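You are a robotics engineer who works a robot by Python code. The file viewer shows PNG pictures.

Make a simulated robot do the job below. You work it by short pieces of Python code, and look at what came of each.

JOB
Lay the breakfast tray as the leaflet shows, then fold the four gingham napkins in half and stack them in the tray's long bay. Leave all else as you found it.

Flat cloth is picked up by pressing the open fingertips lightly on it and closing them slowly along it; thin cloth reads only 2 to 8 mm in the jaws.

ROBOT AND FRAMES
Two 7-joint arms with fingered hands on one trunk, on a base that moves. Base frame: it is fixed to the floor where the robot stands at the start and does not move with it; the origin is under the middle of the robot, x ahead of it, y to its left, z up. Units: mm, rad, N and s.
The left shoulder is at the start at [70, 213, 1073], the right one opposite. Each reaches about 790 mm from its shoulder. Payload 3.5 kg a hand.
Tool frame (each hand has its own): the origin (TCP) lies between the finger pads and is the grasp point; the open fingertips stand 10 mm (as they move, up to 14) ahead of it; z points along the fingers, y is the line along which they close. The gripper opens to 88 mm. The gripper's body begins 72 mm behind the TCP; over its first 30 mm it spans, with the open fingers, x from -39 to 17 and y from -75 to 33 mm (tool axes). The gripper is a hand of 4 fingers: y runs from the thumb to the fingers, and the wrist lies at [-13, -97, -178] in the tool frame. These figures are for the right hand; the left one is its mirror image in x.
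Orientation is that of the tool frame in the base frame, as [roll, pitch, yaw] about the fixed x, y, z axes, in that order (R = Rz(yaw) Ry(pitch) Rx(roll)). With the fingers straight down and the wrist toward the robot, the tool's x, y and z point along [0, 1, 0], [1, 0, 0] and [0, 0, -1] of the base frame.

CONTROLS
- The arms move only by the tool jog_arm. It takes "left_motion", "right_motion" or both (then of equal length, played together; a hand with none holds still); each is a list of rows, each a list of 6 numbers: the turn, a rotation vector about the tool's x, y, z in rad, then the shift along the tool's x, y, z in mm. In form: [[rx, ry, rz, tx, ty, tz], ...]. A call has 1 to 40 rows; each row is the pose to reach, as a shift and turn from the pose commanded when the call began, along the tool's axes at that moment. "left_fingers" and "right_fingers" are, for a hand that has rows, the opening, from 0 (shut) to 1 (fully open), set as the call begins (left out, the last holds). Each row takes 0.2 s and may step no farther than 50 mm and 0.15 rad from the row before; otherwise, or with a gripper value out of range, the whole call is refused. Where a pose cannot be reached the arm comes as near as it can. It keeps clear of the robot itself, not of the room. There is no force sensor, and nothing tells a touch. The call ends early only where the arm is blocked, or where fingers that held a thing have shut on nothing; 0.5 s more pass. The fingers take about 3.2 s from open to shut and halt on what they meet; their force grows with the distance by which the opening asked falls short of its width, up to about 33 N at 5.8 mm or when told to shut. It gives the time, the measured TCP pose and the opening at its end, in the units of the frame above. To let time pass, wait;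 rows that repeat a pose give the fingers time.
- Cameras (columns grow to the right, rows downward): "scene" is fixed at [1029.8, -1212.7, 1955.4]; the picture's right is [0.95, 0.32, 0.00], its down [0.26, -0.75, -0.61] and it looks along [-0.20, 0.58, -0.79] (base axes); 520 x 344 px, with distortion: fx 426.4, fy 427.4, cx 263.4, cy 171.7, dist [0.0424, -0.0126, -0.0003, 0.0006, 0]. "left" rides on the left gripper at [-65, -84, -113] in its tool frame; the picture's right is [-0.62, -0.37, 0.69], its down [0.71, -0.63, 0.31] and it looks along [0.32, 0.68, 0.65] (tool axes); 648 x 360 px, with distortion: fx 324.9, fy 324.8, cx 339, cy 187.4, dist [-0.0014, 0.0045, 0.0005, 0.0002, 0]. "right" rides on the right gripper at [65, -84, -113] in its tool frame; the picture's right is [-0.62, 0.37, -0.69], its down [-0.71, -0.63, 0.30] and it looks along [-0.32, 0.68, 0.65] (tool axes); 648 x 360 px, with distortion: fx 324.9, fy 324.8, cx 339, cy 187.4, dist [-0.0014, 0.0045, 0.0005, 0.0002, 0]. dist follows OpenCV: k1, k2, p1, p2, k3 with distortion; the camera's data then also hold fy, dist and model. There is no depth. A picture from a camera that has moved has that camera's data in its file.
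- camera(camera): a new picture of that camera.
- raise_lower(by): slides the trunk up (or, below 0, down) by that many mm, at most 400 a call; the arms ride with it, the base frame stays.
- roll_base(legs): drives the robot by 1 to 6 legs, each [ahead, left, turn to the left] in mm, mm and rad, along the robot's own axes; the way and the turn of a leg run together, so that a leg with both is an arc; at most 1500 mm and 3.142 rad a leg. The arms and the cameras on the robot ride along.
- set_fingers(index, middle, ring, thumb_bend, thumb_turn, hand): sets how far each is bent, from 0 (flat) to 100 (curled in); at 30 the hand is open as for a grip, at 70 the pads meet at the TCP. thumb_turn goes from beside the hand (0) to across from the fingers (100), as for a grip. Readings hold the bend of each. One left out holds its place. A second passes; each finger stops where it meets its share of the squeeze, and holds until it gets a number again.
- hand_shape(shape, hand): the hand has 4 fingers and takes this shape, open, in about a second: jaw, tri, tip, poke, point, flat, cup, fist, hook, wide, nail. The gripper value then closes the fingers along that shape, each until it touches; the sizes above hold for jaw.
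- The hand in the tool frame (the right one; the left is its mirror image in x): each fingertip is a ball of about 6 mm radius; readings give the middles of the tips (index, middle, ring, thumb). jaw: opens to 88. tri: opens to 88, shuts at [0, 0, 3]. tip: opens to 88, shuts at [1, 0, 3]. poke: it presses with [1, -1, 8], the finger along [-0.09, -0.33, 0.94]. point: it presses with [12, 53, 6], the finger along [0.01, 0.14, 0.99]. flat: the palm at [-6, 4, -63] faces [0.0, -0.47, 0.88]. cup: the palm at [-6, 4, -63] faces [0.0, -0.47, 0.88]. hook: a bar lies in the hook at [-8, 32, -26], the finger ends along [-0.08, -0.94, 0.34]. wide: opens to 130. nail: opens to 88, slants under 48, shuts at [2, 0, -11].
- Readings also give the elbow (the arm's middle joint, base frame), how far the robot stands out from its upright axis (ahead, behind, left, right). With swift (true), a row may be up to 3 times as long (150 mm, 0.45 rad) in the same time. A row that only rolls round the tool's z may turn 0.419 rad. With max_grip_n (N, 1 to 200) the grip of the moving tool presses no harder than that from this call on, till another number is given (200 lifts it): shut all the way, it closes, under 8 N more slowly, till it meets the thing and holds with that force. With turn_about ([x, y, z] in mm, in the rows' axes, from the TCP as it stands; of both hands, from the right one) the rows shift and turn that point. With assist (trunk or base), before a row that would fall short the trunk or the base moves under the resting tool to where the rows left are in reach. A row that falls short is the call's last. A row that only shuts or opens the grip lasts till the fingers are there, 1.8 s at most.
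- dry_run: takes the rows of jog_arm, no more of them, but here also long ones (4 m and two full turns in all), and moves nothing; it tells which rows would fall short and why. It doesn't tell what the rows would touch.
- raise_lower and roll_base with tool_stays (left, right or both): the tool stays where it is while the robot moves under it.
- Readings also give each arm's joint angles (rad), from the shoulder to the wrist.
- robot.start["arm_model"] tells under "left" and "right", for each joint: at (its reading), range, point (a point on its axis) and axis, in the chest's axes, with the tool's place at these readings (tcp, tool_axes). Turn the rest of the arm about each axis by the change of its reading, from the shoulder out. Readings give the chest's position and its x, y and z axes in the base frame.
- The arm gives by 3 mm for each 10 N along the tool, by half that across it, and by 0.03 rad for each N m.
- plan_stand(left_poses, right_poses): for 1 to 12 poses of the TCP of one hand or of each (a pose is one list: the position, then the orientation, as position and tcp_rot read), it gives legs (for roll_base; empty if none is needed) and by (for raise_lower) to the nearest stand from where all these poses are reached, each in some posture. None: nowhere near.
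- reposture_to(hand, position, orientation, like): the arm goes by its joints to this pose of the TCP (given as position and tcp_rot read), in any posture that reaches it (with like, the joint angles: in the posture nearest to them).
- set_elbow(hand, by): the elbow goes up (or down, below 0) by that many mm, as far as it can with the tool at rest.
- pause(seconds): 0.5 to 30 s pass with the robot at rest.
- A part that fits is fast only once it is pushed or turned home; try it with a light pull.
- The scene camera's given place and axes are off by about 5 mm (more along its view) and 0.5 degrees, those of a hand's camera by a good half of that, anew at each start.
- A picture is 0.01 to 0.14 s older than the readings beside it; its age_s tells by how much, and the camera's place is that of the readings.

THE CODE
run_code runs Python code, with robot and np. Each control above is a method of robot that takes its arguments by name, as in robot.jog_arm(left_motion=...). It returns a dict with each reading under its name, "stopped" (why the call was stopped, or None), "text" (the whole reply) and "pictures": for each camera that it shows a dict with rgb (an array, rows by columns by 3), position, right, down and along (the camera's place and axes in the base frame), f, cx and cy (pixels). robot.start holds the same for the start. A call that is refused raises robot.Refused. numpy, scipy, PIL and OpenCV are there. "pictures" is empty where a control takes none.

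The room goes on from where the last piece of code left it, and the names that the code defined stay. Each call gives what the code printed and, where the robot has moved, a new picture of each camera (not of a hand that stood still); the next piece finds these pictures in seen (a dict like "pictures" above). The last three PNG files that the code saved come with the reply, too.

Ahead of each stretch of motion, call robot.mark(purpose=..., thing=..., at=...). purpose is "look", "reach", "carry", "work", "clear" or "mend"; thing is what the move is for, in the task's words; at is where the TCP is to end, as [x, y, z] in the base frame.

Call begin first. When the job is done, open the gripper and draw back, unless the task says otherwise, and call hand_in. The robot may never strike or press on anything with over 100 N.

Request:
begin()

```text
The code runs in /workdir/runs/start0.
time: 0.0
left_position: [561.2, -42.2, 1068.1]
left_tcp_rot: [-3.141, -0.009, 1.569]
left_opening: 87.7
left_shape: jaw
left_bend: [30.0, 30.0, 30.0, 30.0, 97.0]
left_fingertips: [[-5.2, 49.6, 1.9], [9.1, 50.1, 2.9], [22.8, 49.8, 0.1], [-0.3, -50.8, 0.4]]
left_joint angles: [2.485, -0.161, 0.949, 1.223, 1.018, -0.461, -0.143]
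left_elbow: [258.9, 142.0, 1290.9]
right_position: [375.7, -445.0, 998.6]
right_tcp_rot: [3.138, -0.008, 1.573]
right_opening: 87.7
right_shape: jaw
right_bend: [30.0, 30.0, 30.0, 30.0, 97.0]
right_fingertips: [[5.3, 49.1, 1.5], [-9.0, 49.7, 2.9], [-23.2, 50.7, -0.4], [-0.4, -49.6, 0.3]]
right_joint angles: [2.653, 0.038, -1.306, 2.079, -1.124, -0.248, -0.538]
right_elbow: [215.2, -252.0, 1329.1]
trunk travel left (down, up): [-637.0, 203.0]
robot x, y, heading: [-2.0, -0.1, 0.004]
stands out: [620.0, 260.0, 270.0, 510.0]
chest position: [2.8, -1.5, 1073.3]
chest axes: [[1.0, 0.0, -0.0027], [0.0, 1.0, 0.0015], [0.0027, -0.0015, 1.0]]
at 0 s; pictures: scene, right, left
```

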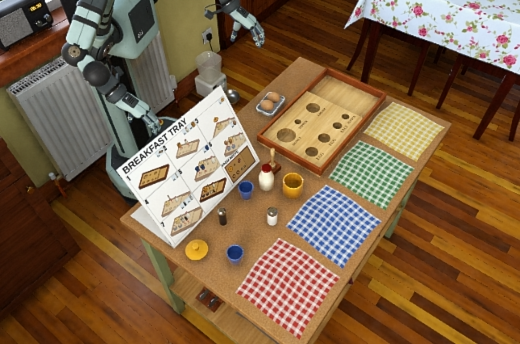

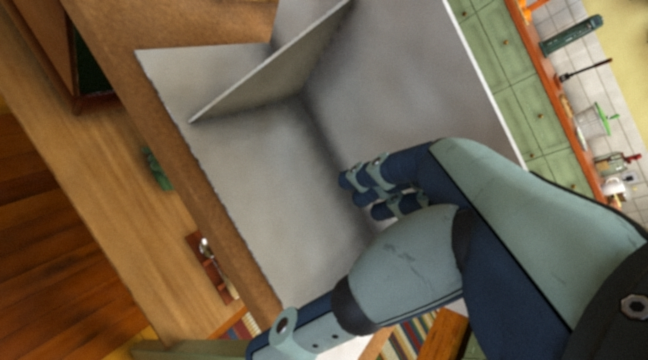

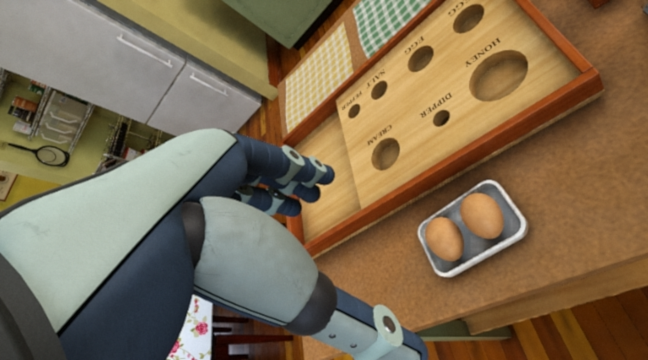

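```python
from PIL import Image
import cv2, time, json
print(robot.start.keys())
print(robot.start['text'][:1500])
P=robot.start['pictures']
for k,v in P.items():
    print(k,{a:(b if a!='rgb' else b.shape) for a,b in v.items()})
print(robot.start['arm_model'])
im=P['scene']['rgb']
def crop(im,x0,y0,x1,y1,s,name):
    c=Image.fromarray(im[y0:y1,x0:x1]).resize(((x1-x0)*s,(y1-y0)*s),Image.BICUBIC); c.save(name); return c
crop(im,105,80,275,255,6,'leaf.png')
crop(im,170,50,460,344,4,'tab.png')
```

```text
dict_keys(['stopped', 'text', 'time', 'left_position', 'left_tcp_rot', 'left_opening', 'left_shape', 'left_bend', 'left_fingertips', 'left_joint angles', 'left_elbow', 'right_position', 'right_tcp_rot', 'right_opening', 'right_shape', 'right_bend', 'right_fingertips', 'right_joint angles', 'right_elbow', 'trunk travel left (down, up)', 'robot x, y, heading', 'stands out', 'chest position', 'chest axes', 'pictures', 'arm_model'])
time: 0.0
left_position: [561.2, -42.2, 1068.1]
left_tcp_rot: [-3.141, -0.009, 1.569]
left_opening: 87.7
left_shape: jaw
left_bend: [30.0, 30.0, 30.0, 30.0, 97.0]
left_fingertips: [[-5.2, 49.6, 1.9], [9.1, 50.1, 2.9], [22.8, 49.8, 0.1], [-0.3, -50.8, 0.4]]
left_joint angles: [2.485, -0.161, 0.949, 1.223, 1.018, -0.461, -0.143]
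left_elbow: [258.9, 142.0, 1290.9]
right_position: [375.7, -445.0, 998.6]
right_tcp_rot: [3.138, -0.008, 1.573]
right_opening: 87.7
right_shape: jaw
right_bend: [30.0, 30.0, 30.0, 30.0, 97.0]
right_fingertips: [[5.3, 49.1, 1.5], [-9.0, 49.7, 2.9], [-23.2, 50.7, -0.4], [-0.4, -49.6, 0.3]]
right_joint angles: [2.653, 0.038, -1.306, 2.079, -1.124, -0.248, -0.538]
right_elbow: [215.2, -252.0, 1329.1]
trunk travel left (down, up): [-637.0, 203.0]
robot x, y, heading: [-2.0, -0.1, 0.004]
stands out: [620.0, 260.0, 270.0, 510.0]
chest position: [2.8, -1.5, 1073.3]
chest axes: [[1.0, 0.0, -0.0027], [0.0, 1.0, 0.0015], [0.0027, -0.0015, 1.0]]
scene {'position': array([ 1029.8, -1212.7,  1955.4]), 'right': array([0.9459, 0.3244, 0.    ]), 'down': array([ 0.2561, -0.747 , -0.6136]), 'along': array([-0.199 ,  0.5804, -0.7896]), 'f': 426.4, 'cx': 263.4, 'cy': 171.7, 'fy': 427.4, 'dist': array([ 0.0424, -0.0126, -0.0003,  0.0006,  0.    ]), 'model': 'radial', 'age_s': 0.085, 'rgb': (344, 520, 3)}
right {'position': array([ 291.2, -380.8, 1111.8]), 'right': array([ 0.3662, -0.6256,  0.6889]), 'down': array([-0.6289, -0.712 , -0.3124]), 'along': array([ 0.6858, -0.3188, -0.6542]), 'f': 324.9, 'cx': 339.0, 'cy': 187.4, 'fy': 324.8, 'dist': array([-0.0014,  0.0045,  0.0005,  0.0002,  0.    ]), 'model': 'radial', 'age_s': 0.021, 'rgb': (360, 648, 3)}
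left {'position': array([ 477.3, -107.8, 1181.2]), 'right': array([-0.37  , -0.6137, -0.6975]), 'down': array([-0.6273,  0.7188, -0.2997]), 'along': array([ 0.6854,  0.3266, -0.6508]), 'f': 324.9, 'cx': 339.0, 'cy': 187.4, 'fy': 324.8, 'dist': array([-0.0014,  0.0045,  0.0005,  0.0002,  0.    ]), 'model': 'radial', 'age_s': 0.038, 'rgb': (360, 648, 3)}
{'left': {'at': [2.48483, -0.16144, 0.94894, 1.22435, 1.01823, -0.46129, -0.14382], 'range': [[-1.15192, 2.96706], [-0.40143, 2.56563], [-2.56563, 2.56563], [0.03491, 2.51327], [-1.46608, 1.46608], [-2.00713, 2.00713], [-3.00197, 3.00197]], 'point': [[67.1, 147.0, 0.1], [67.1, 214.5, 0.0], [120.2, 200.4, 69.4], [255.3, 144.2, 218.0], [392.9, -31.6, 207.6], [457.5, -27.0, 175.5], [490.9, -26.8, 131.8]], 'axis': [[0.0, -1.0, 0.0015], [-0.7937, 0.0009, 0.6083], [-0.6004, 0.1595, -0.7836], [0.7021, 0.5743, -0.4211], [0.4347, 0.1227, 0.8922], [0.1115, -0.9904, 0.0818], [-0.6067, -0.0027, 0.7949]], 'slides': [False, False, False, False, False, False, False], 'tcp': [555.4, -38.9, -1.8], 'tool_axes': [[0.0024, 1.0, 0.0051], [1.0, -0.0024, 0.0062], [0.0062, 0.0051, -1.0]]}, 'right': {'at': [2.65273, 0.03805, -1.30516, 2.07816, -1.12469, -0.24714, -0.53809], 'range': [[-1.15192, 2.96706], [-0.40143, 2.56563], [-2.56563, 2.56563], [0.03491, 2.51327], [-1.46608, 1.46608], [-2.00713, 2.00713], [-3.00197, 3.00197]], 'point': [[67.1, -143.8, 0.6], [67.1, -211.3, 0.7], [108.4, -214.5, 78.9], [211.0, -250.0, 257.0], [217.2, -447.3, 152.3], [272.0, -456.0, 105.8], [305.5, -455.6, 62.2]], 'axis': [[0.0, -1.0, 0.0015], [0.8842, -0.0007, -0.4671], [0.4668, -0.0366, 0.8836], [0.8578, 0.2617, -0.4423], [-0.5125, 0.5007, -0.6977], [-0.4052, -0.8573, -0.3175], [0.6088, 0.0061, -0.7933]], 'slides': [False, False, False, False, False, False, False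], 'tcp': [370.4, -442.1, -71.1], 'tool_axes': [[-0.0016, 1.0, 0.0065], [1.0, 0.0015, 0.0087], [0.0087, 0.0065, -0.9999]]}}
at 0 s; pictures: leaf.png, tab.png
```

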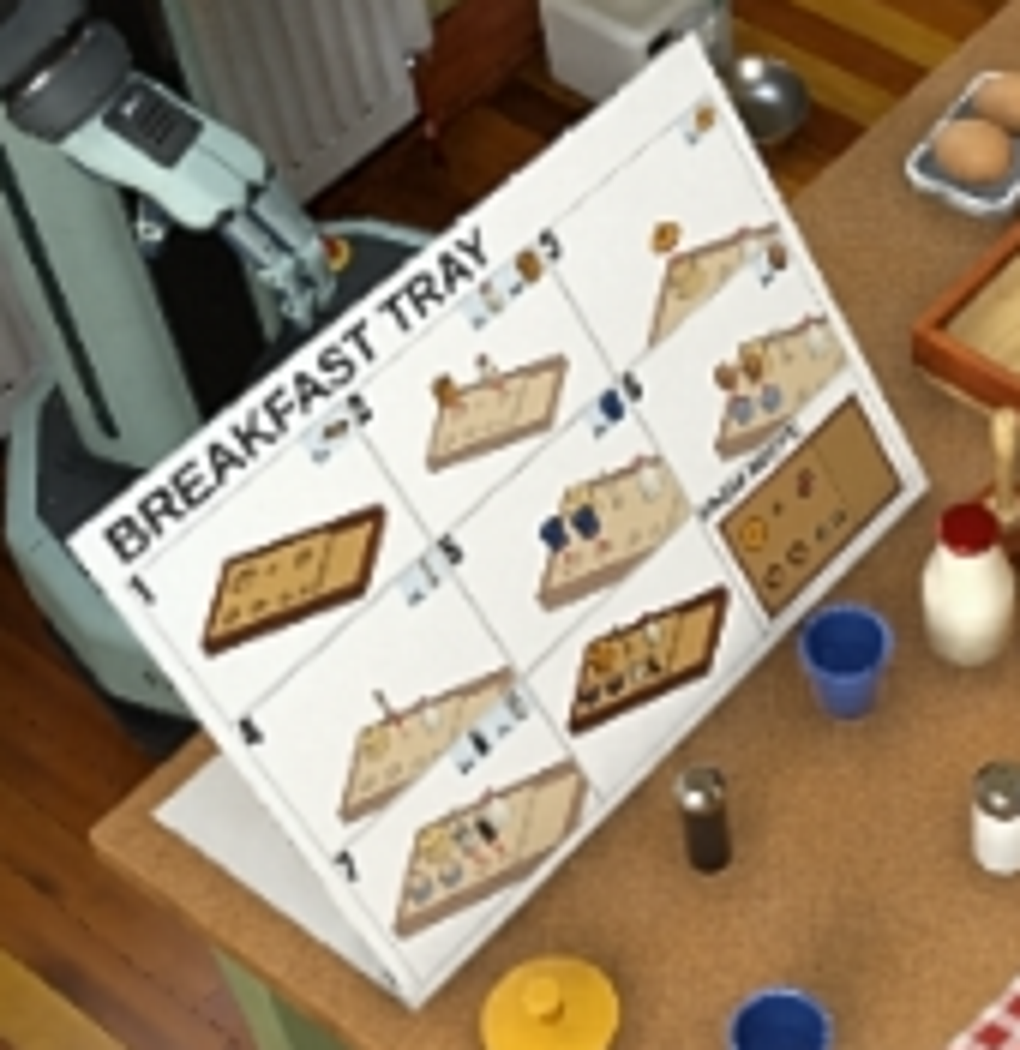

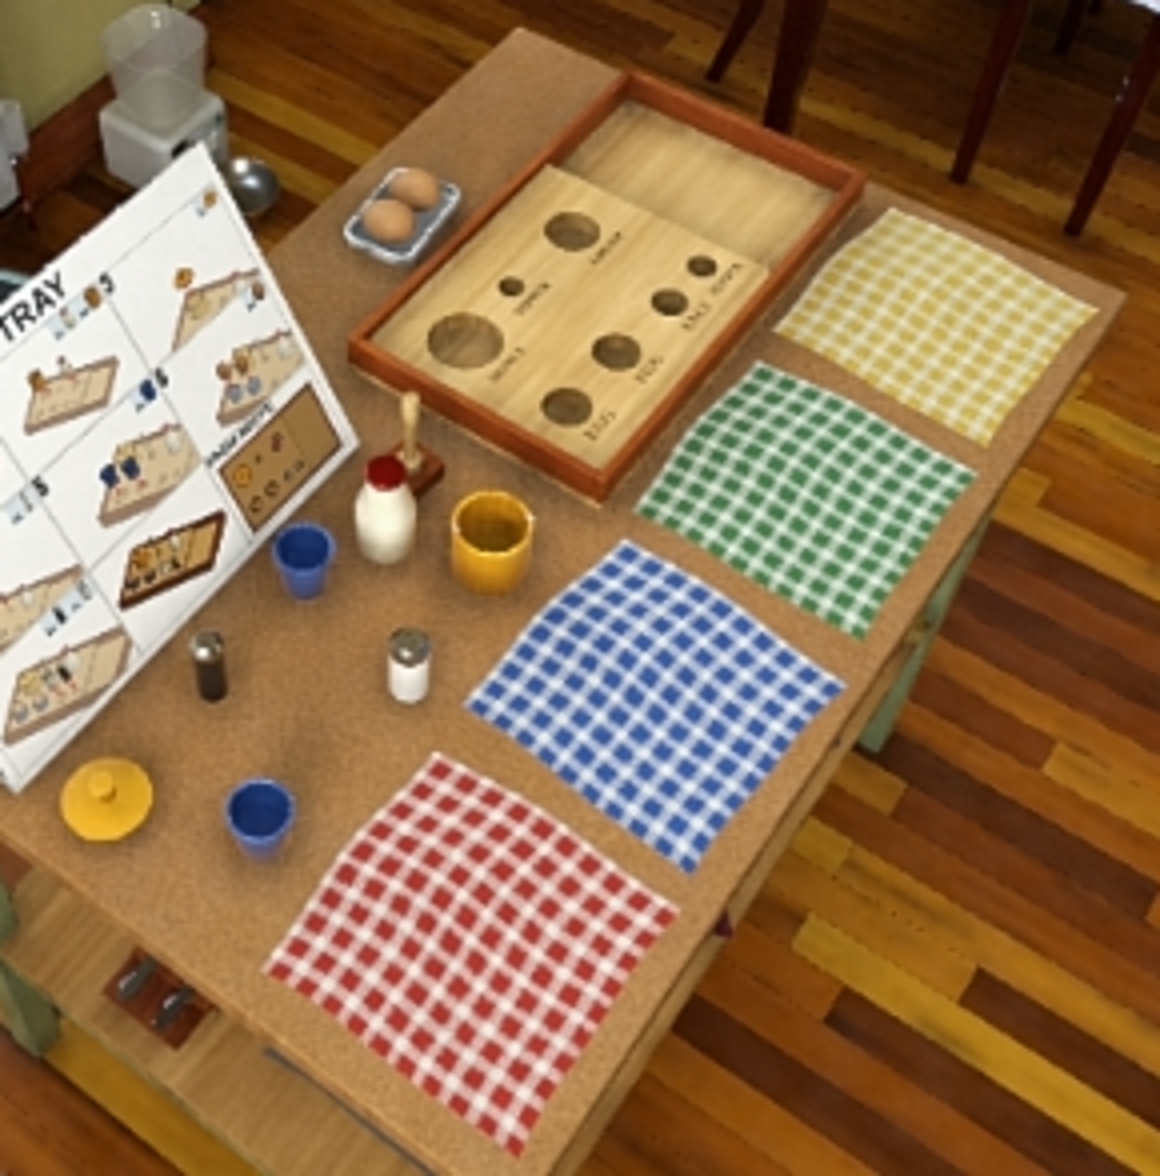

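```python
from scipy.spatial.transform import Rotation as Ro
def K(c): return np.array([[c['f'],0,c['cx']],[0,c['fy'],c['cy']],[0,0,1.]])
def Rc(c): return np.array([c['right'],c['down'],c['along']])
def ray(c,u,v):
    p=cv2.undistortPoints(np.array([[[u,v]]],float),K(c),np.array(c['dist'])).ravel()
    d=Rc(c).T@np.array([p[0],p[1],1]); return d/np.linalg.norm(d)
def onz(c,u,v,z):
    d=ray(c,u,v); o=np.array(c['position']); return o+d*(z-o[2])/d[2]
def proj(c,X):
    X=np.atleast_2d(np.array(X,float)); Y=(X-c['position'])@Rc(c).T
    p,_=cv2.projectPoints(Y,np.zeros(3),np.zeros(3),K(c),np.array(c['dist'])); return p.reshape(-1,2)
def tri(*obs):
    A=np.zeros((3,3));b=np.zeros(3)
    for c,u,v in obs:
        d=ray(c,u,v);M=np.eye(3)-np.outer(d,d);A+=M;b+=M@c['position']
    X=np.linalg.solve(A,b)
    return X,[float(np.linalg.norm(np.cross(ray(c,u,v),X-c['position']))) for c,u,v in obs]
np.set_printoptions(precision=1,suppress=True,linewidth=150)
def avg(cam,n=6):
    ps=[robot.camera(camera=cam)['pictures'][cam] for i in range(n)]
    c=dict(ps[-1]); c['rgb']=np.mean([p['rgb'] for p in ps],0).round().astype(np.uint8); return c
t=time.time()
S0=avg('scene',8); L0=avg('left',4); print(time.time()-t)
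def gcrop(im,x0,y0,x1,y1,s,name,step=10):
    from PIL import ImageDraw
    c=Image.fromarray(im[y0:y1,x0:x1]).resize(((x1-x0)*s,(y1-y0)*s),Image.BICUBIC)
    d=ImageDraw.Draw(c)
    for x in range((x0+step-1)//step*step,x1,step):
        X=(x-x0+.5)*s; d.line([X,0,X,8],fill=(0,255,255)); d.text((X+2,8),str(x),fill=(0,255,255))
        for y in range((y0+step-1)//step*step,y1,step):
            Y=(y-y0+.5)*s; d.line([X-2,Y,X+2,Y],fill=(0,255,255));d.line([X,Y-2,X,Y+2],fill=(0,255,255))
    for y in range((y0+step-1)//step*step,y1,step):
        Y=(y-y0+.5)*s; d.line([0,Y,8,Y],fill=(0,255,255)); d.text((10,Y-5),str(y),fill=(0,255,255))
    c.save(name)
gcrop(S0['rgb'],245,55,395,185,8,'a.png')
gcrop(L0['rgb'],270,0,620,290,4,'b.png',20)
```

```text
3.9079747200012207
at 0 s; pictures: a.png, b.png
```

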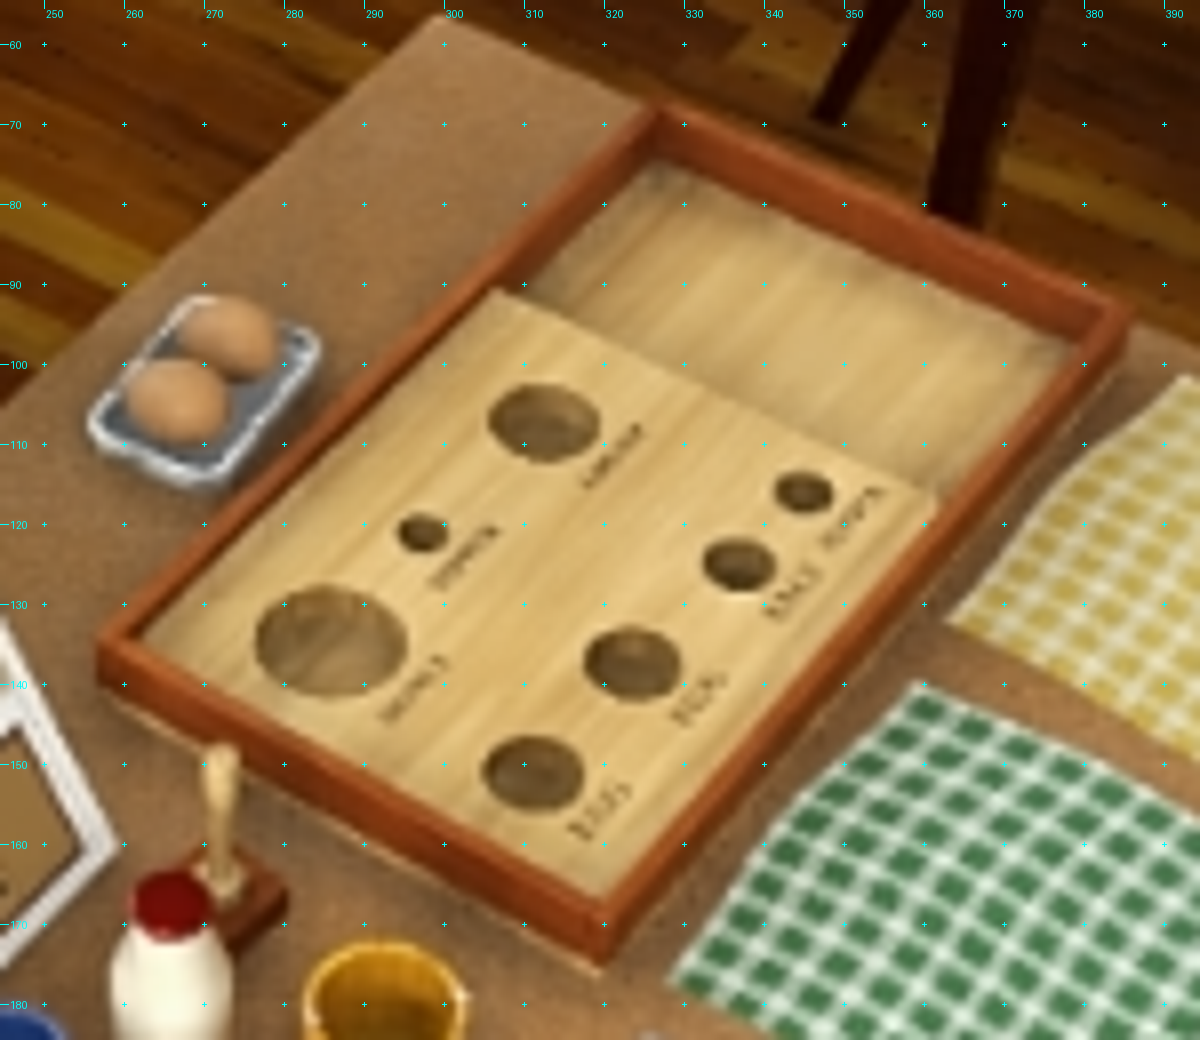

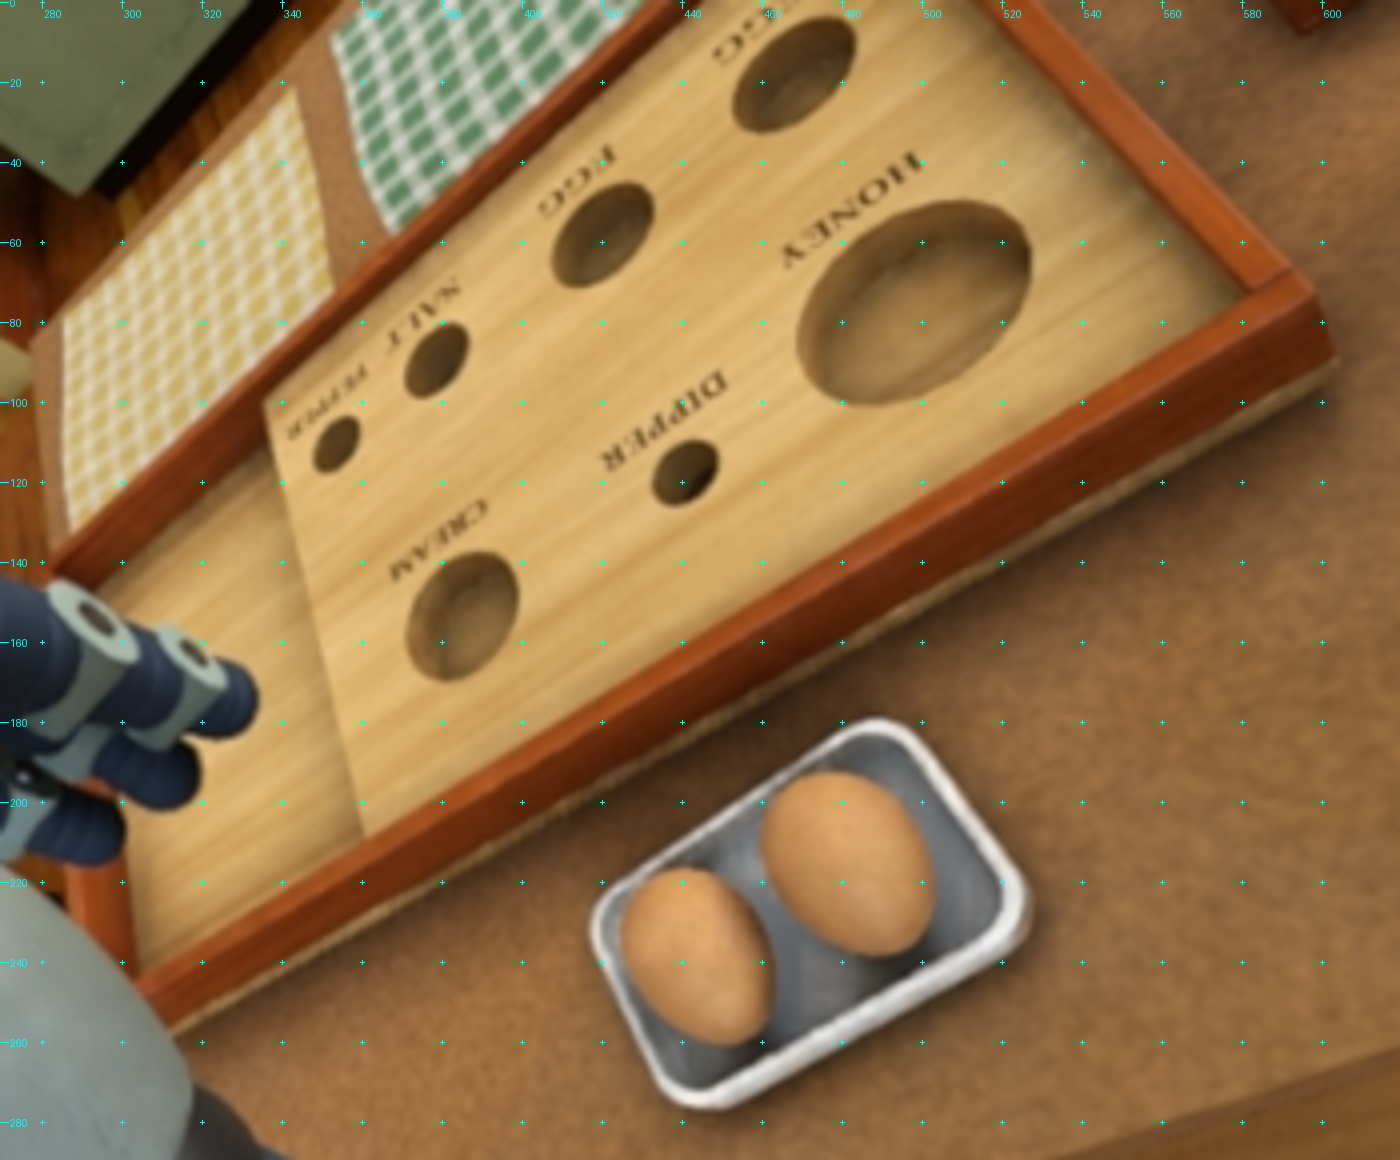

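```python
def sa(x,y): return (245+x/8-.5,55+y/8-.5)
def lb(x,y): return (270+x/4-.5,y/4-.5)
pairs={'honey':((331,641),(914,303)),'dipper':((422,533),(686,473)),'cream':((544,423),(462,616)),'pepper':((803,493),(337,444)),'salt':((739,565),(437,360)),'egg2':((632,664),(603,235)),'egg1':((533,774),(794,74)),
'eggA':((178,401),(848,863)),'eggB':((230,337),(697,955)),'tray_corner_top':((97,640),(1315,288)),'tray_corner_bot':((100,690),(1338,365)),'insert_corner':((940,495),(264,402)),'yellow_c':((1240,385),(64,320))}
for k,(a,b) in pairs.items():
    X,e=tri((S0,*sa(*a)),(L0,*lb(*b))); print(k,X,np.array(e))
gcrop(S0['rgb'],175,140,325,285,8,'a.png')
gcrop(S0['rgb'],220,90,460,344,5,'b.png')
```

```text
honey [ 766.6 -196.6  825.2] [0.3 0.3]
dipper [ 787.2 -117.4  825.5] [1. 1.]
cream [821.7 -27.6 825.1] [1.7 1.7]
pepper [948.  -35.1 826.9] [2.2 2.2]
salt [930.3 -90.  826.6] [1.9 1.9]
egg2 [ 898.9 -165.4  826.3] [1.6 1.6]
egg1 [ 873.9 -242.7  826.6] [1.3 1.3]
eggA [650.2 -64.2 818.4] [0.6 0.6]
eggB [660.2 -13.8 819.1] [1. 1.]
tray_corner_top [ 670.4 -239.2  835.9] [0.1 0.1]
tray_corner_bot [ 670.2 -237.7  800.8] [0.8 0.8]
insert_corner [1008.1  -22.3  832. ] [1.5 1.5]
yellow_c [1121.4   21.4  889.7] [3.2 3.2]
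at 0 s; pictures: a.png, b.png
```

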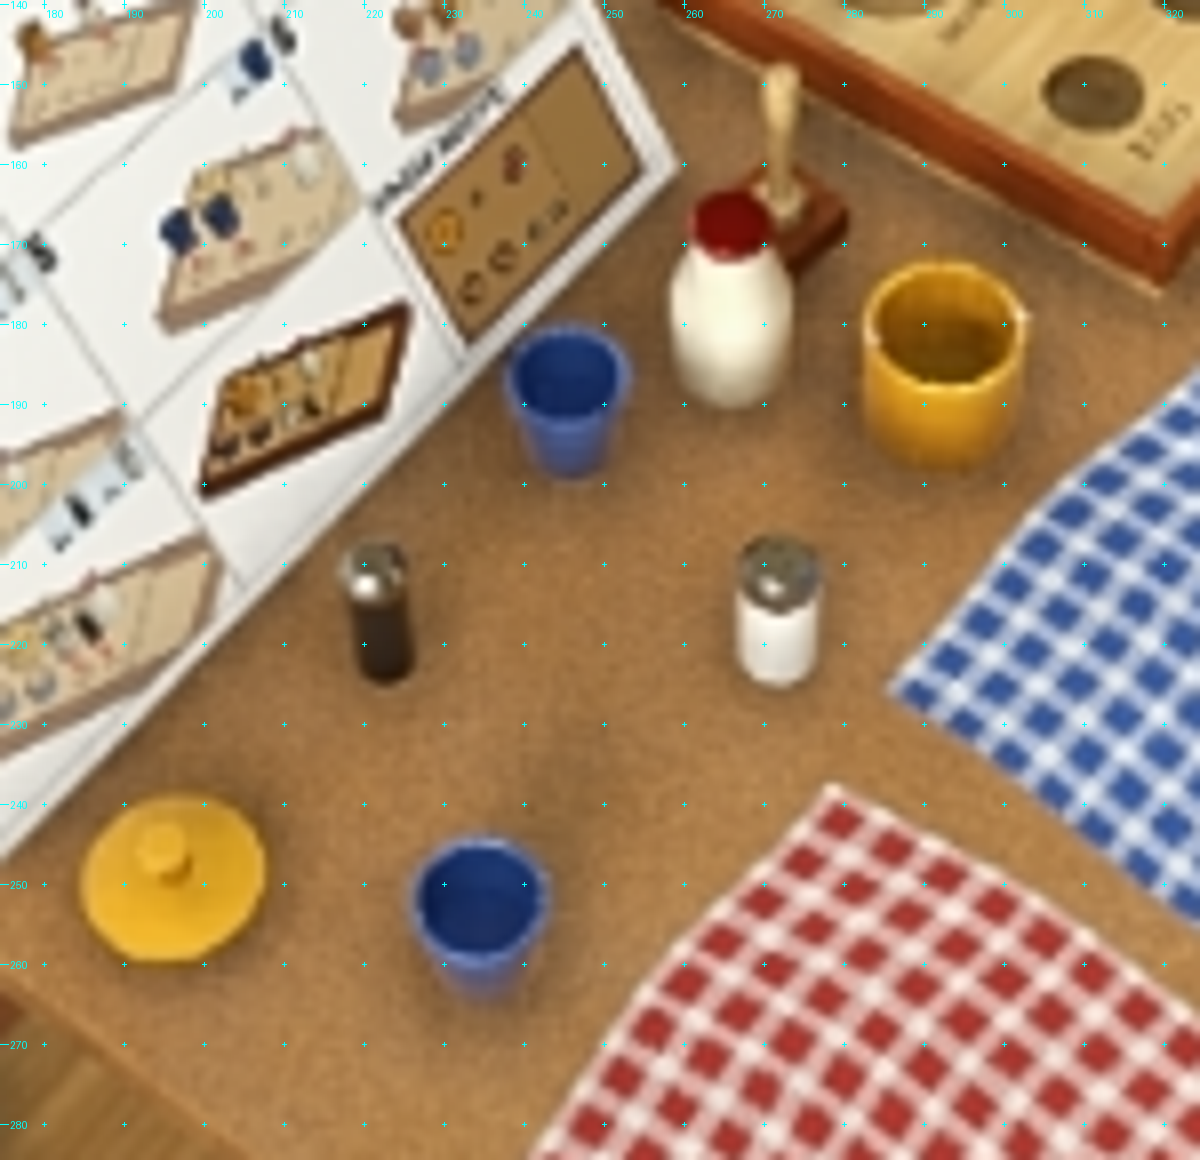

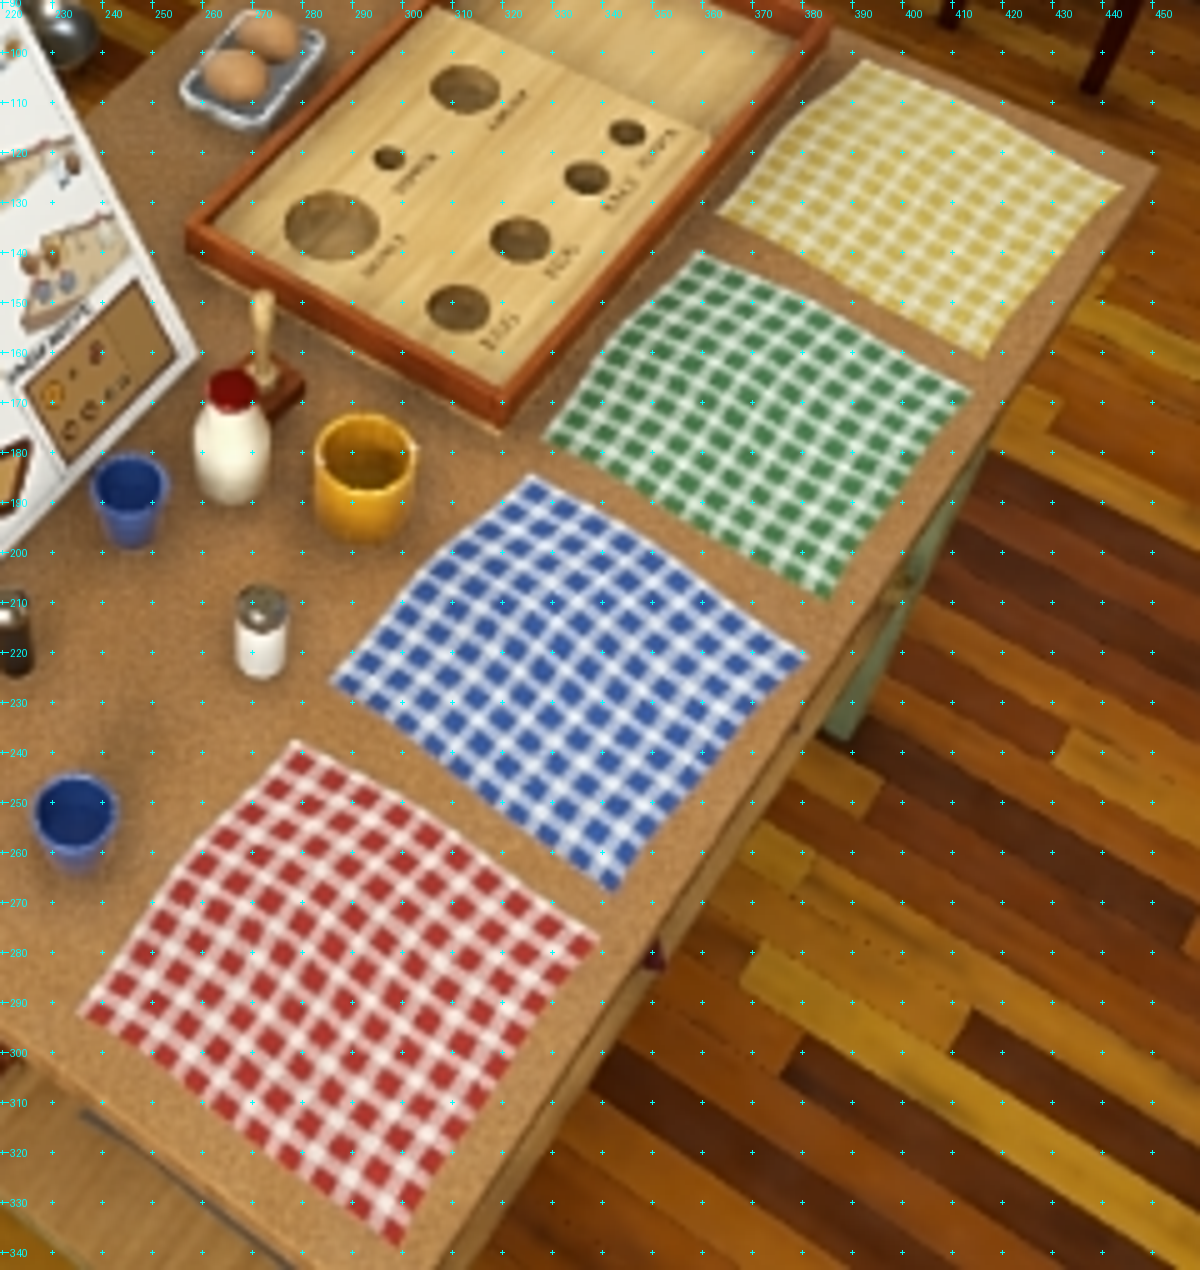

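```python
from PIL import ImageDraw
def ortho(c,x0,x1,y0,y1,z,s,name=None,step=50):
    # image: up = +x, left = +y
    H=int((x1-x0)*s);W=int((y1-y0)*s)
    yy,xx=np.meshgrid(y1-(np.arange(W)+.5)/s,x1-(np.arange(H)+.5)/s)
    X=np.stack([xx,yy,np.full_like(xx,z)],-1).reshape(-1,3)
    Y=(X-c['position'])@Rc(c).T
    a=Y[:,0]/Y[:,2];b=Y[:,1]/Y[:,2];r2=a*a+b*b;k1,k2,p1,p2,k3=c['dist']
    f=1+k1*r2+k2*r2**2
    u=c['f']*(a*f+2*p1*a*b+p2*(r2+2*a*a))+c['cx']; v=c['fy']*(b*f+p1*(r2+2*b*b)+2*p2*a*b)+c['cy']
    bad=(Y[:,2]<=0)|(r2>3); u[bad]=-10;v[bad]=-10
    im=cv2.remap(c['rgb'],u.reshape(H,W).astype(np.float32),v.reshape(H,W).astype(np.float32),cv2.INTER_CUBIC)
    if name:
        I=Image.fromarray(im);d=ImageDraw.Draw(I)
        for x in range(int(np.ceil(x0/step))*step,int(x1),step):
            d.text((2,(x1-x)*s-5),str(x),fill=(0,255,255))
            for y in range(int(np.ceil(y0/step))*step,int(y1),step):
                U,V=(y1-y)*s,(x1-x)*s; d.line([U-3,V,U+3,V],fill=(0,255,255));d.line([U,V-3,U,V+3],fill=(0,255,255))
        for y in range(int(np.ceil(y0/step))*step,int(y1),step): d.text(((y1-y)*s-10,2),str(y),fill=(0,255,255))
        I.save(name)
    return im
ortho(S0,250,1400,-1000,350,797,1.0,'a.png')
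src=np.float32([[105+68/6,80+540/6],[105+693/6,80+33/6],[105+930/6,80+488/6],[105+415/6,80+1008/6]])-.5
dst=np.float32([[0,0],[1400,0],[1400,1050],[0,1050]])
Hm=cv2.getPerspectiveTransform(src,dst)
Image.fromarray(cv2.warpPerspective(S0['rgb'],Hm,(1400,1050),flags=cv2.INTER_LANCZOS4)).save('b.png')
Image.fromarray(S0['rgb']).resize((1560,1032),Image.BICUBIC).save('c.png')
```

```text
at 0 s; pictures: a.png, b.png, c.png
```

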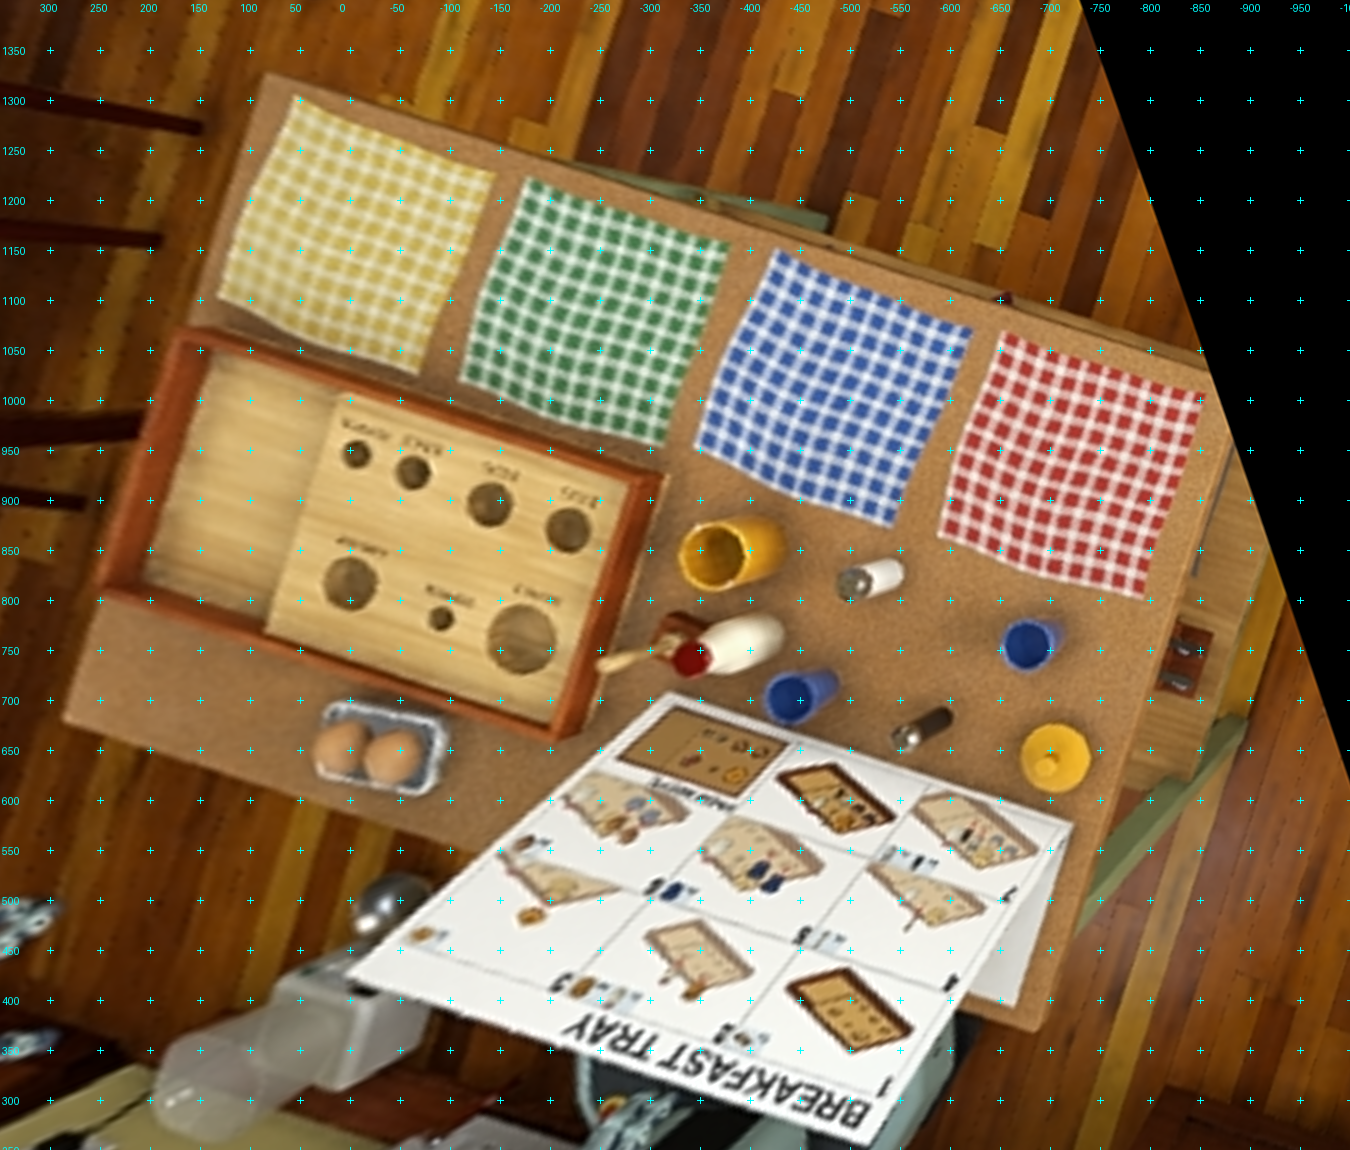

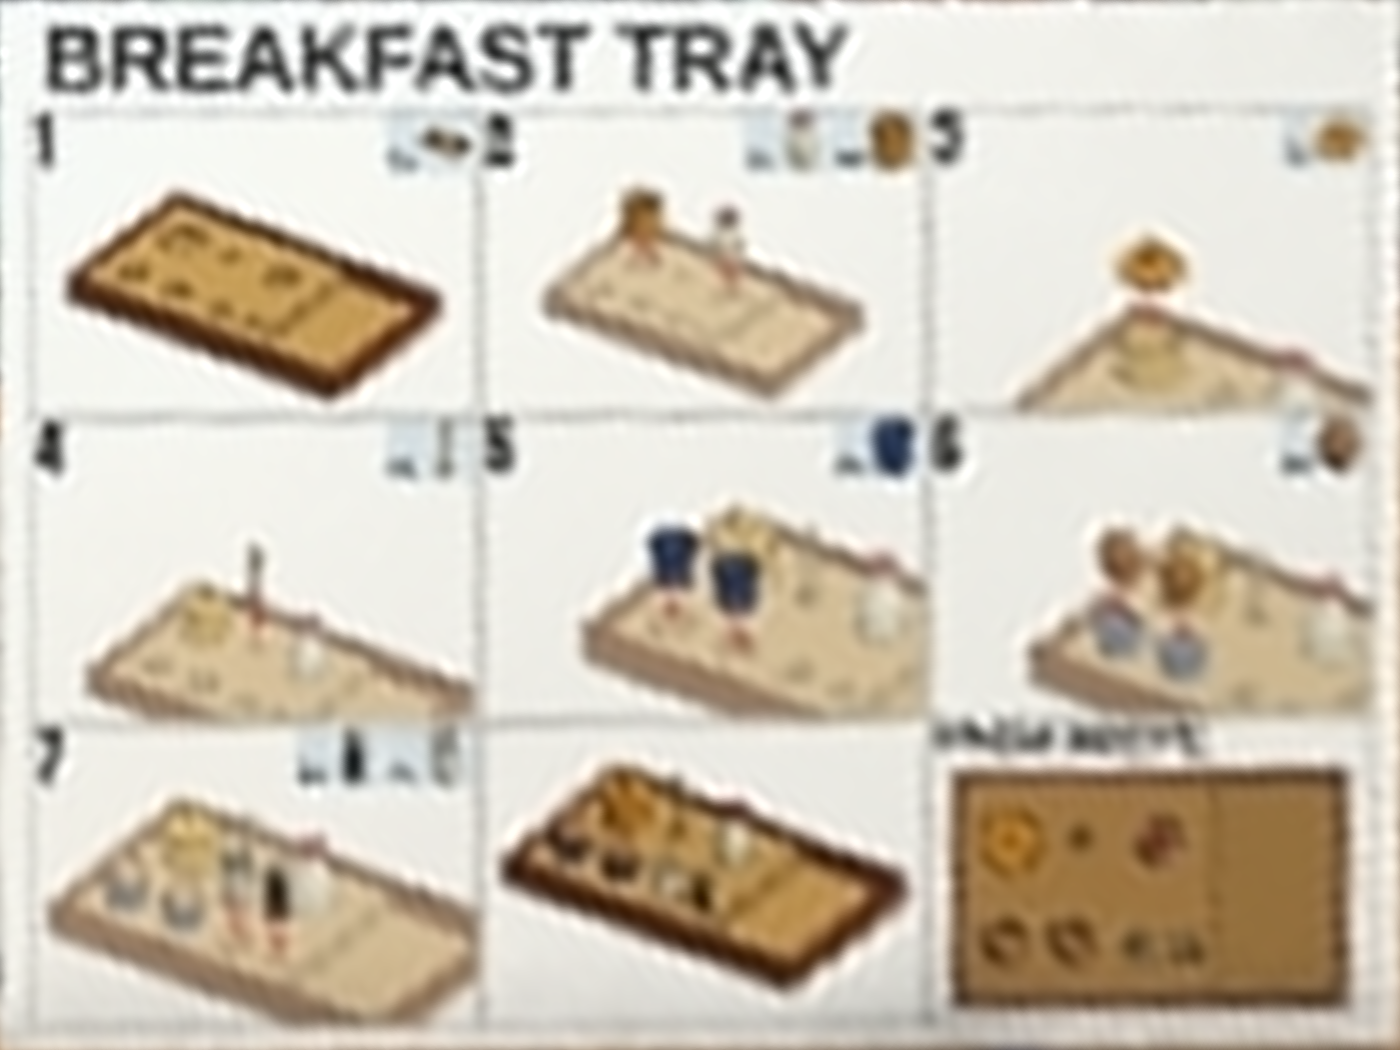

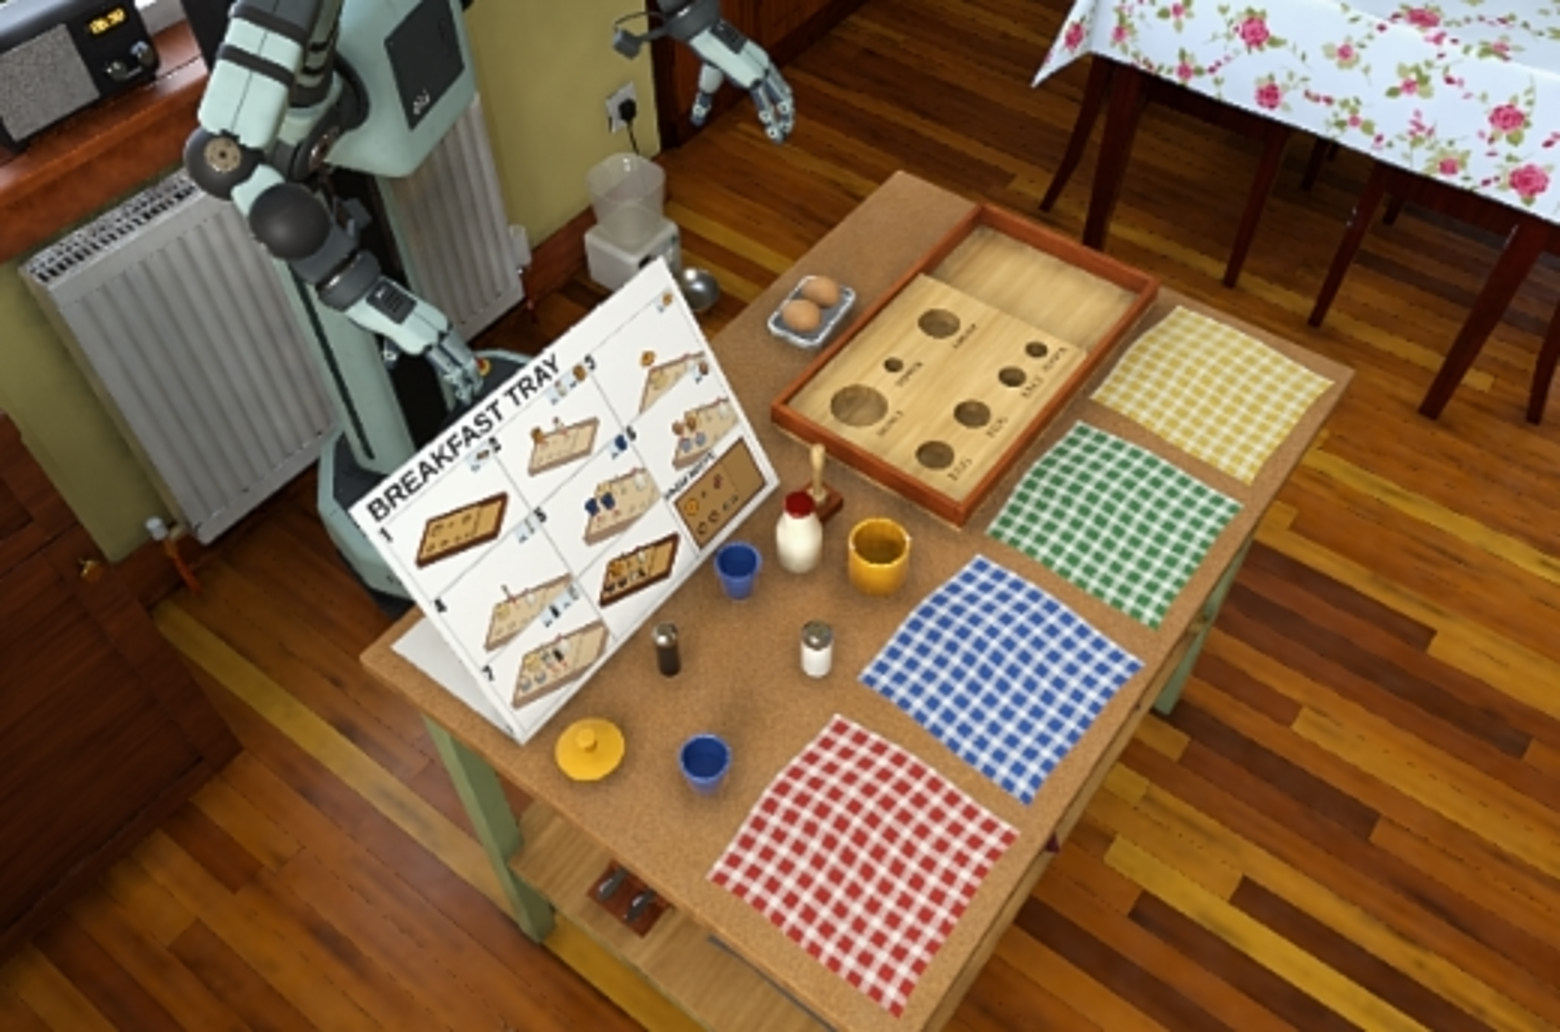

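```python
R0=avg('right',4)
ortho(S0,-1500,3000,-2000,2500,0,0.28,'a.png',250)
ortho(R0,-500,4000,-3000,1500,0,0.28,'b.png',250)
ortho(L0,-500,4000,-1500,3000,0,0.28,'c.png',250)
for n,p in dict(cab=(245,750),cab2=(0,950),leg1=(1045,210),leg2=(1095,245),leg3=(1230,288),leg4=(1315,323),leg5=(1428,415),tl=(540,940),tl2=(1160,712),blender=(620,290),bowl=(700,305),wall=(130,570),wall2=(560,300)).items():
    print(n,onz(S0,p[0]/3,p[1]/3,0))
```

```text
cab [-169.2 -545.8    0. ]
cab2 [-324.2 -949.5    0. ]
leg1 [ 810.9 1281.3    0. ]
leg2 [ 945.8 1195.4   -0. ]
leg3 [1256.3 1147.     0. ]
leg4 [1443.6 1092.4   -0. ]
leg5 [1682.7  889.8    0. ]
tl [ 441.  -678.3    0. ]
tl2 [1278.3   25.8    0. ]
blender [-29.5 702.8   0. ]
bowl [157.3 716.    0. ]
wall [-580.7 -295.     0. ]
wall2 [-142.2  629.5    0. ]
at 0 s; pictures: a.png, b.png, c.png
```

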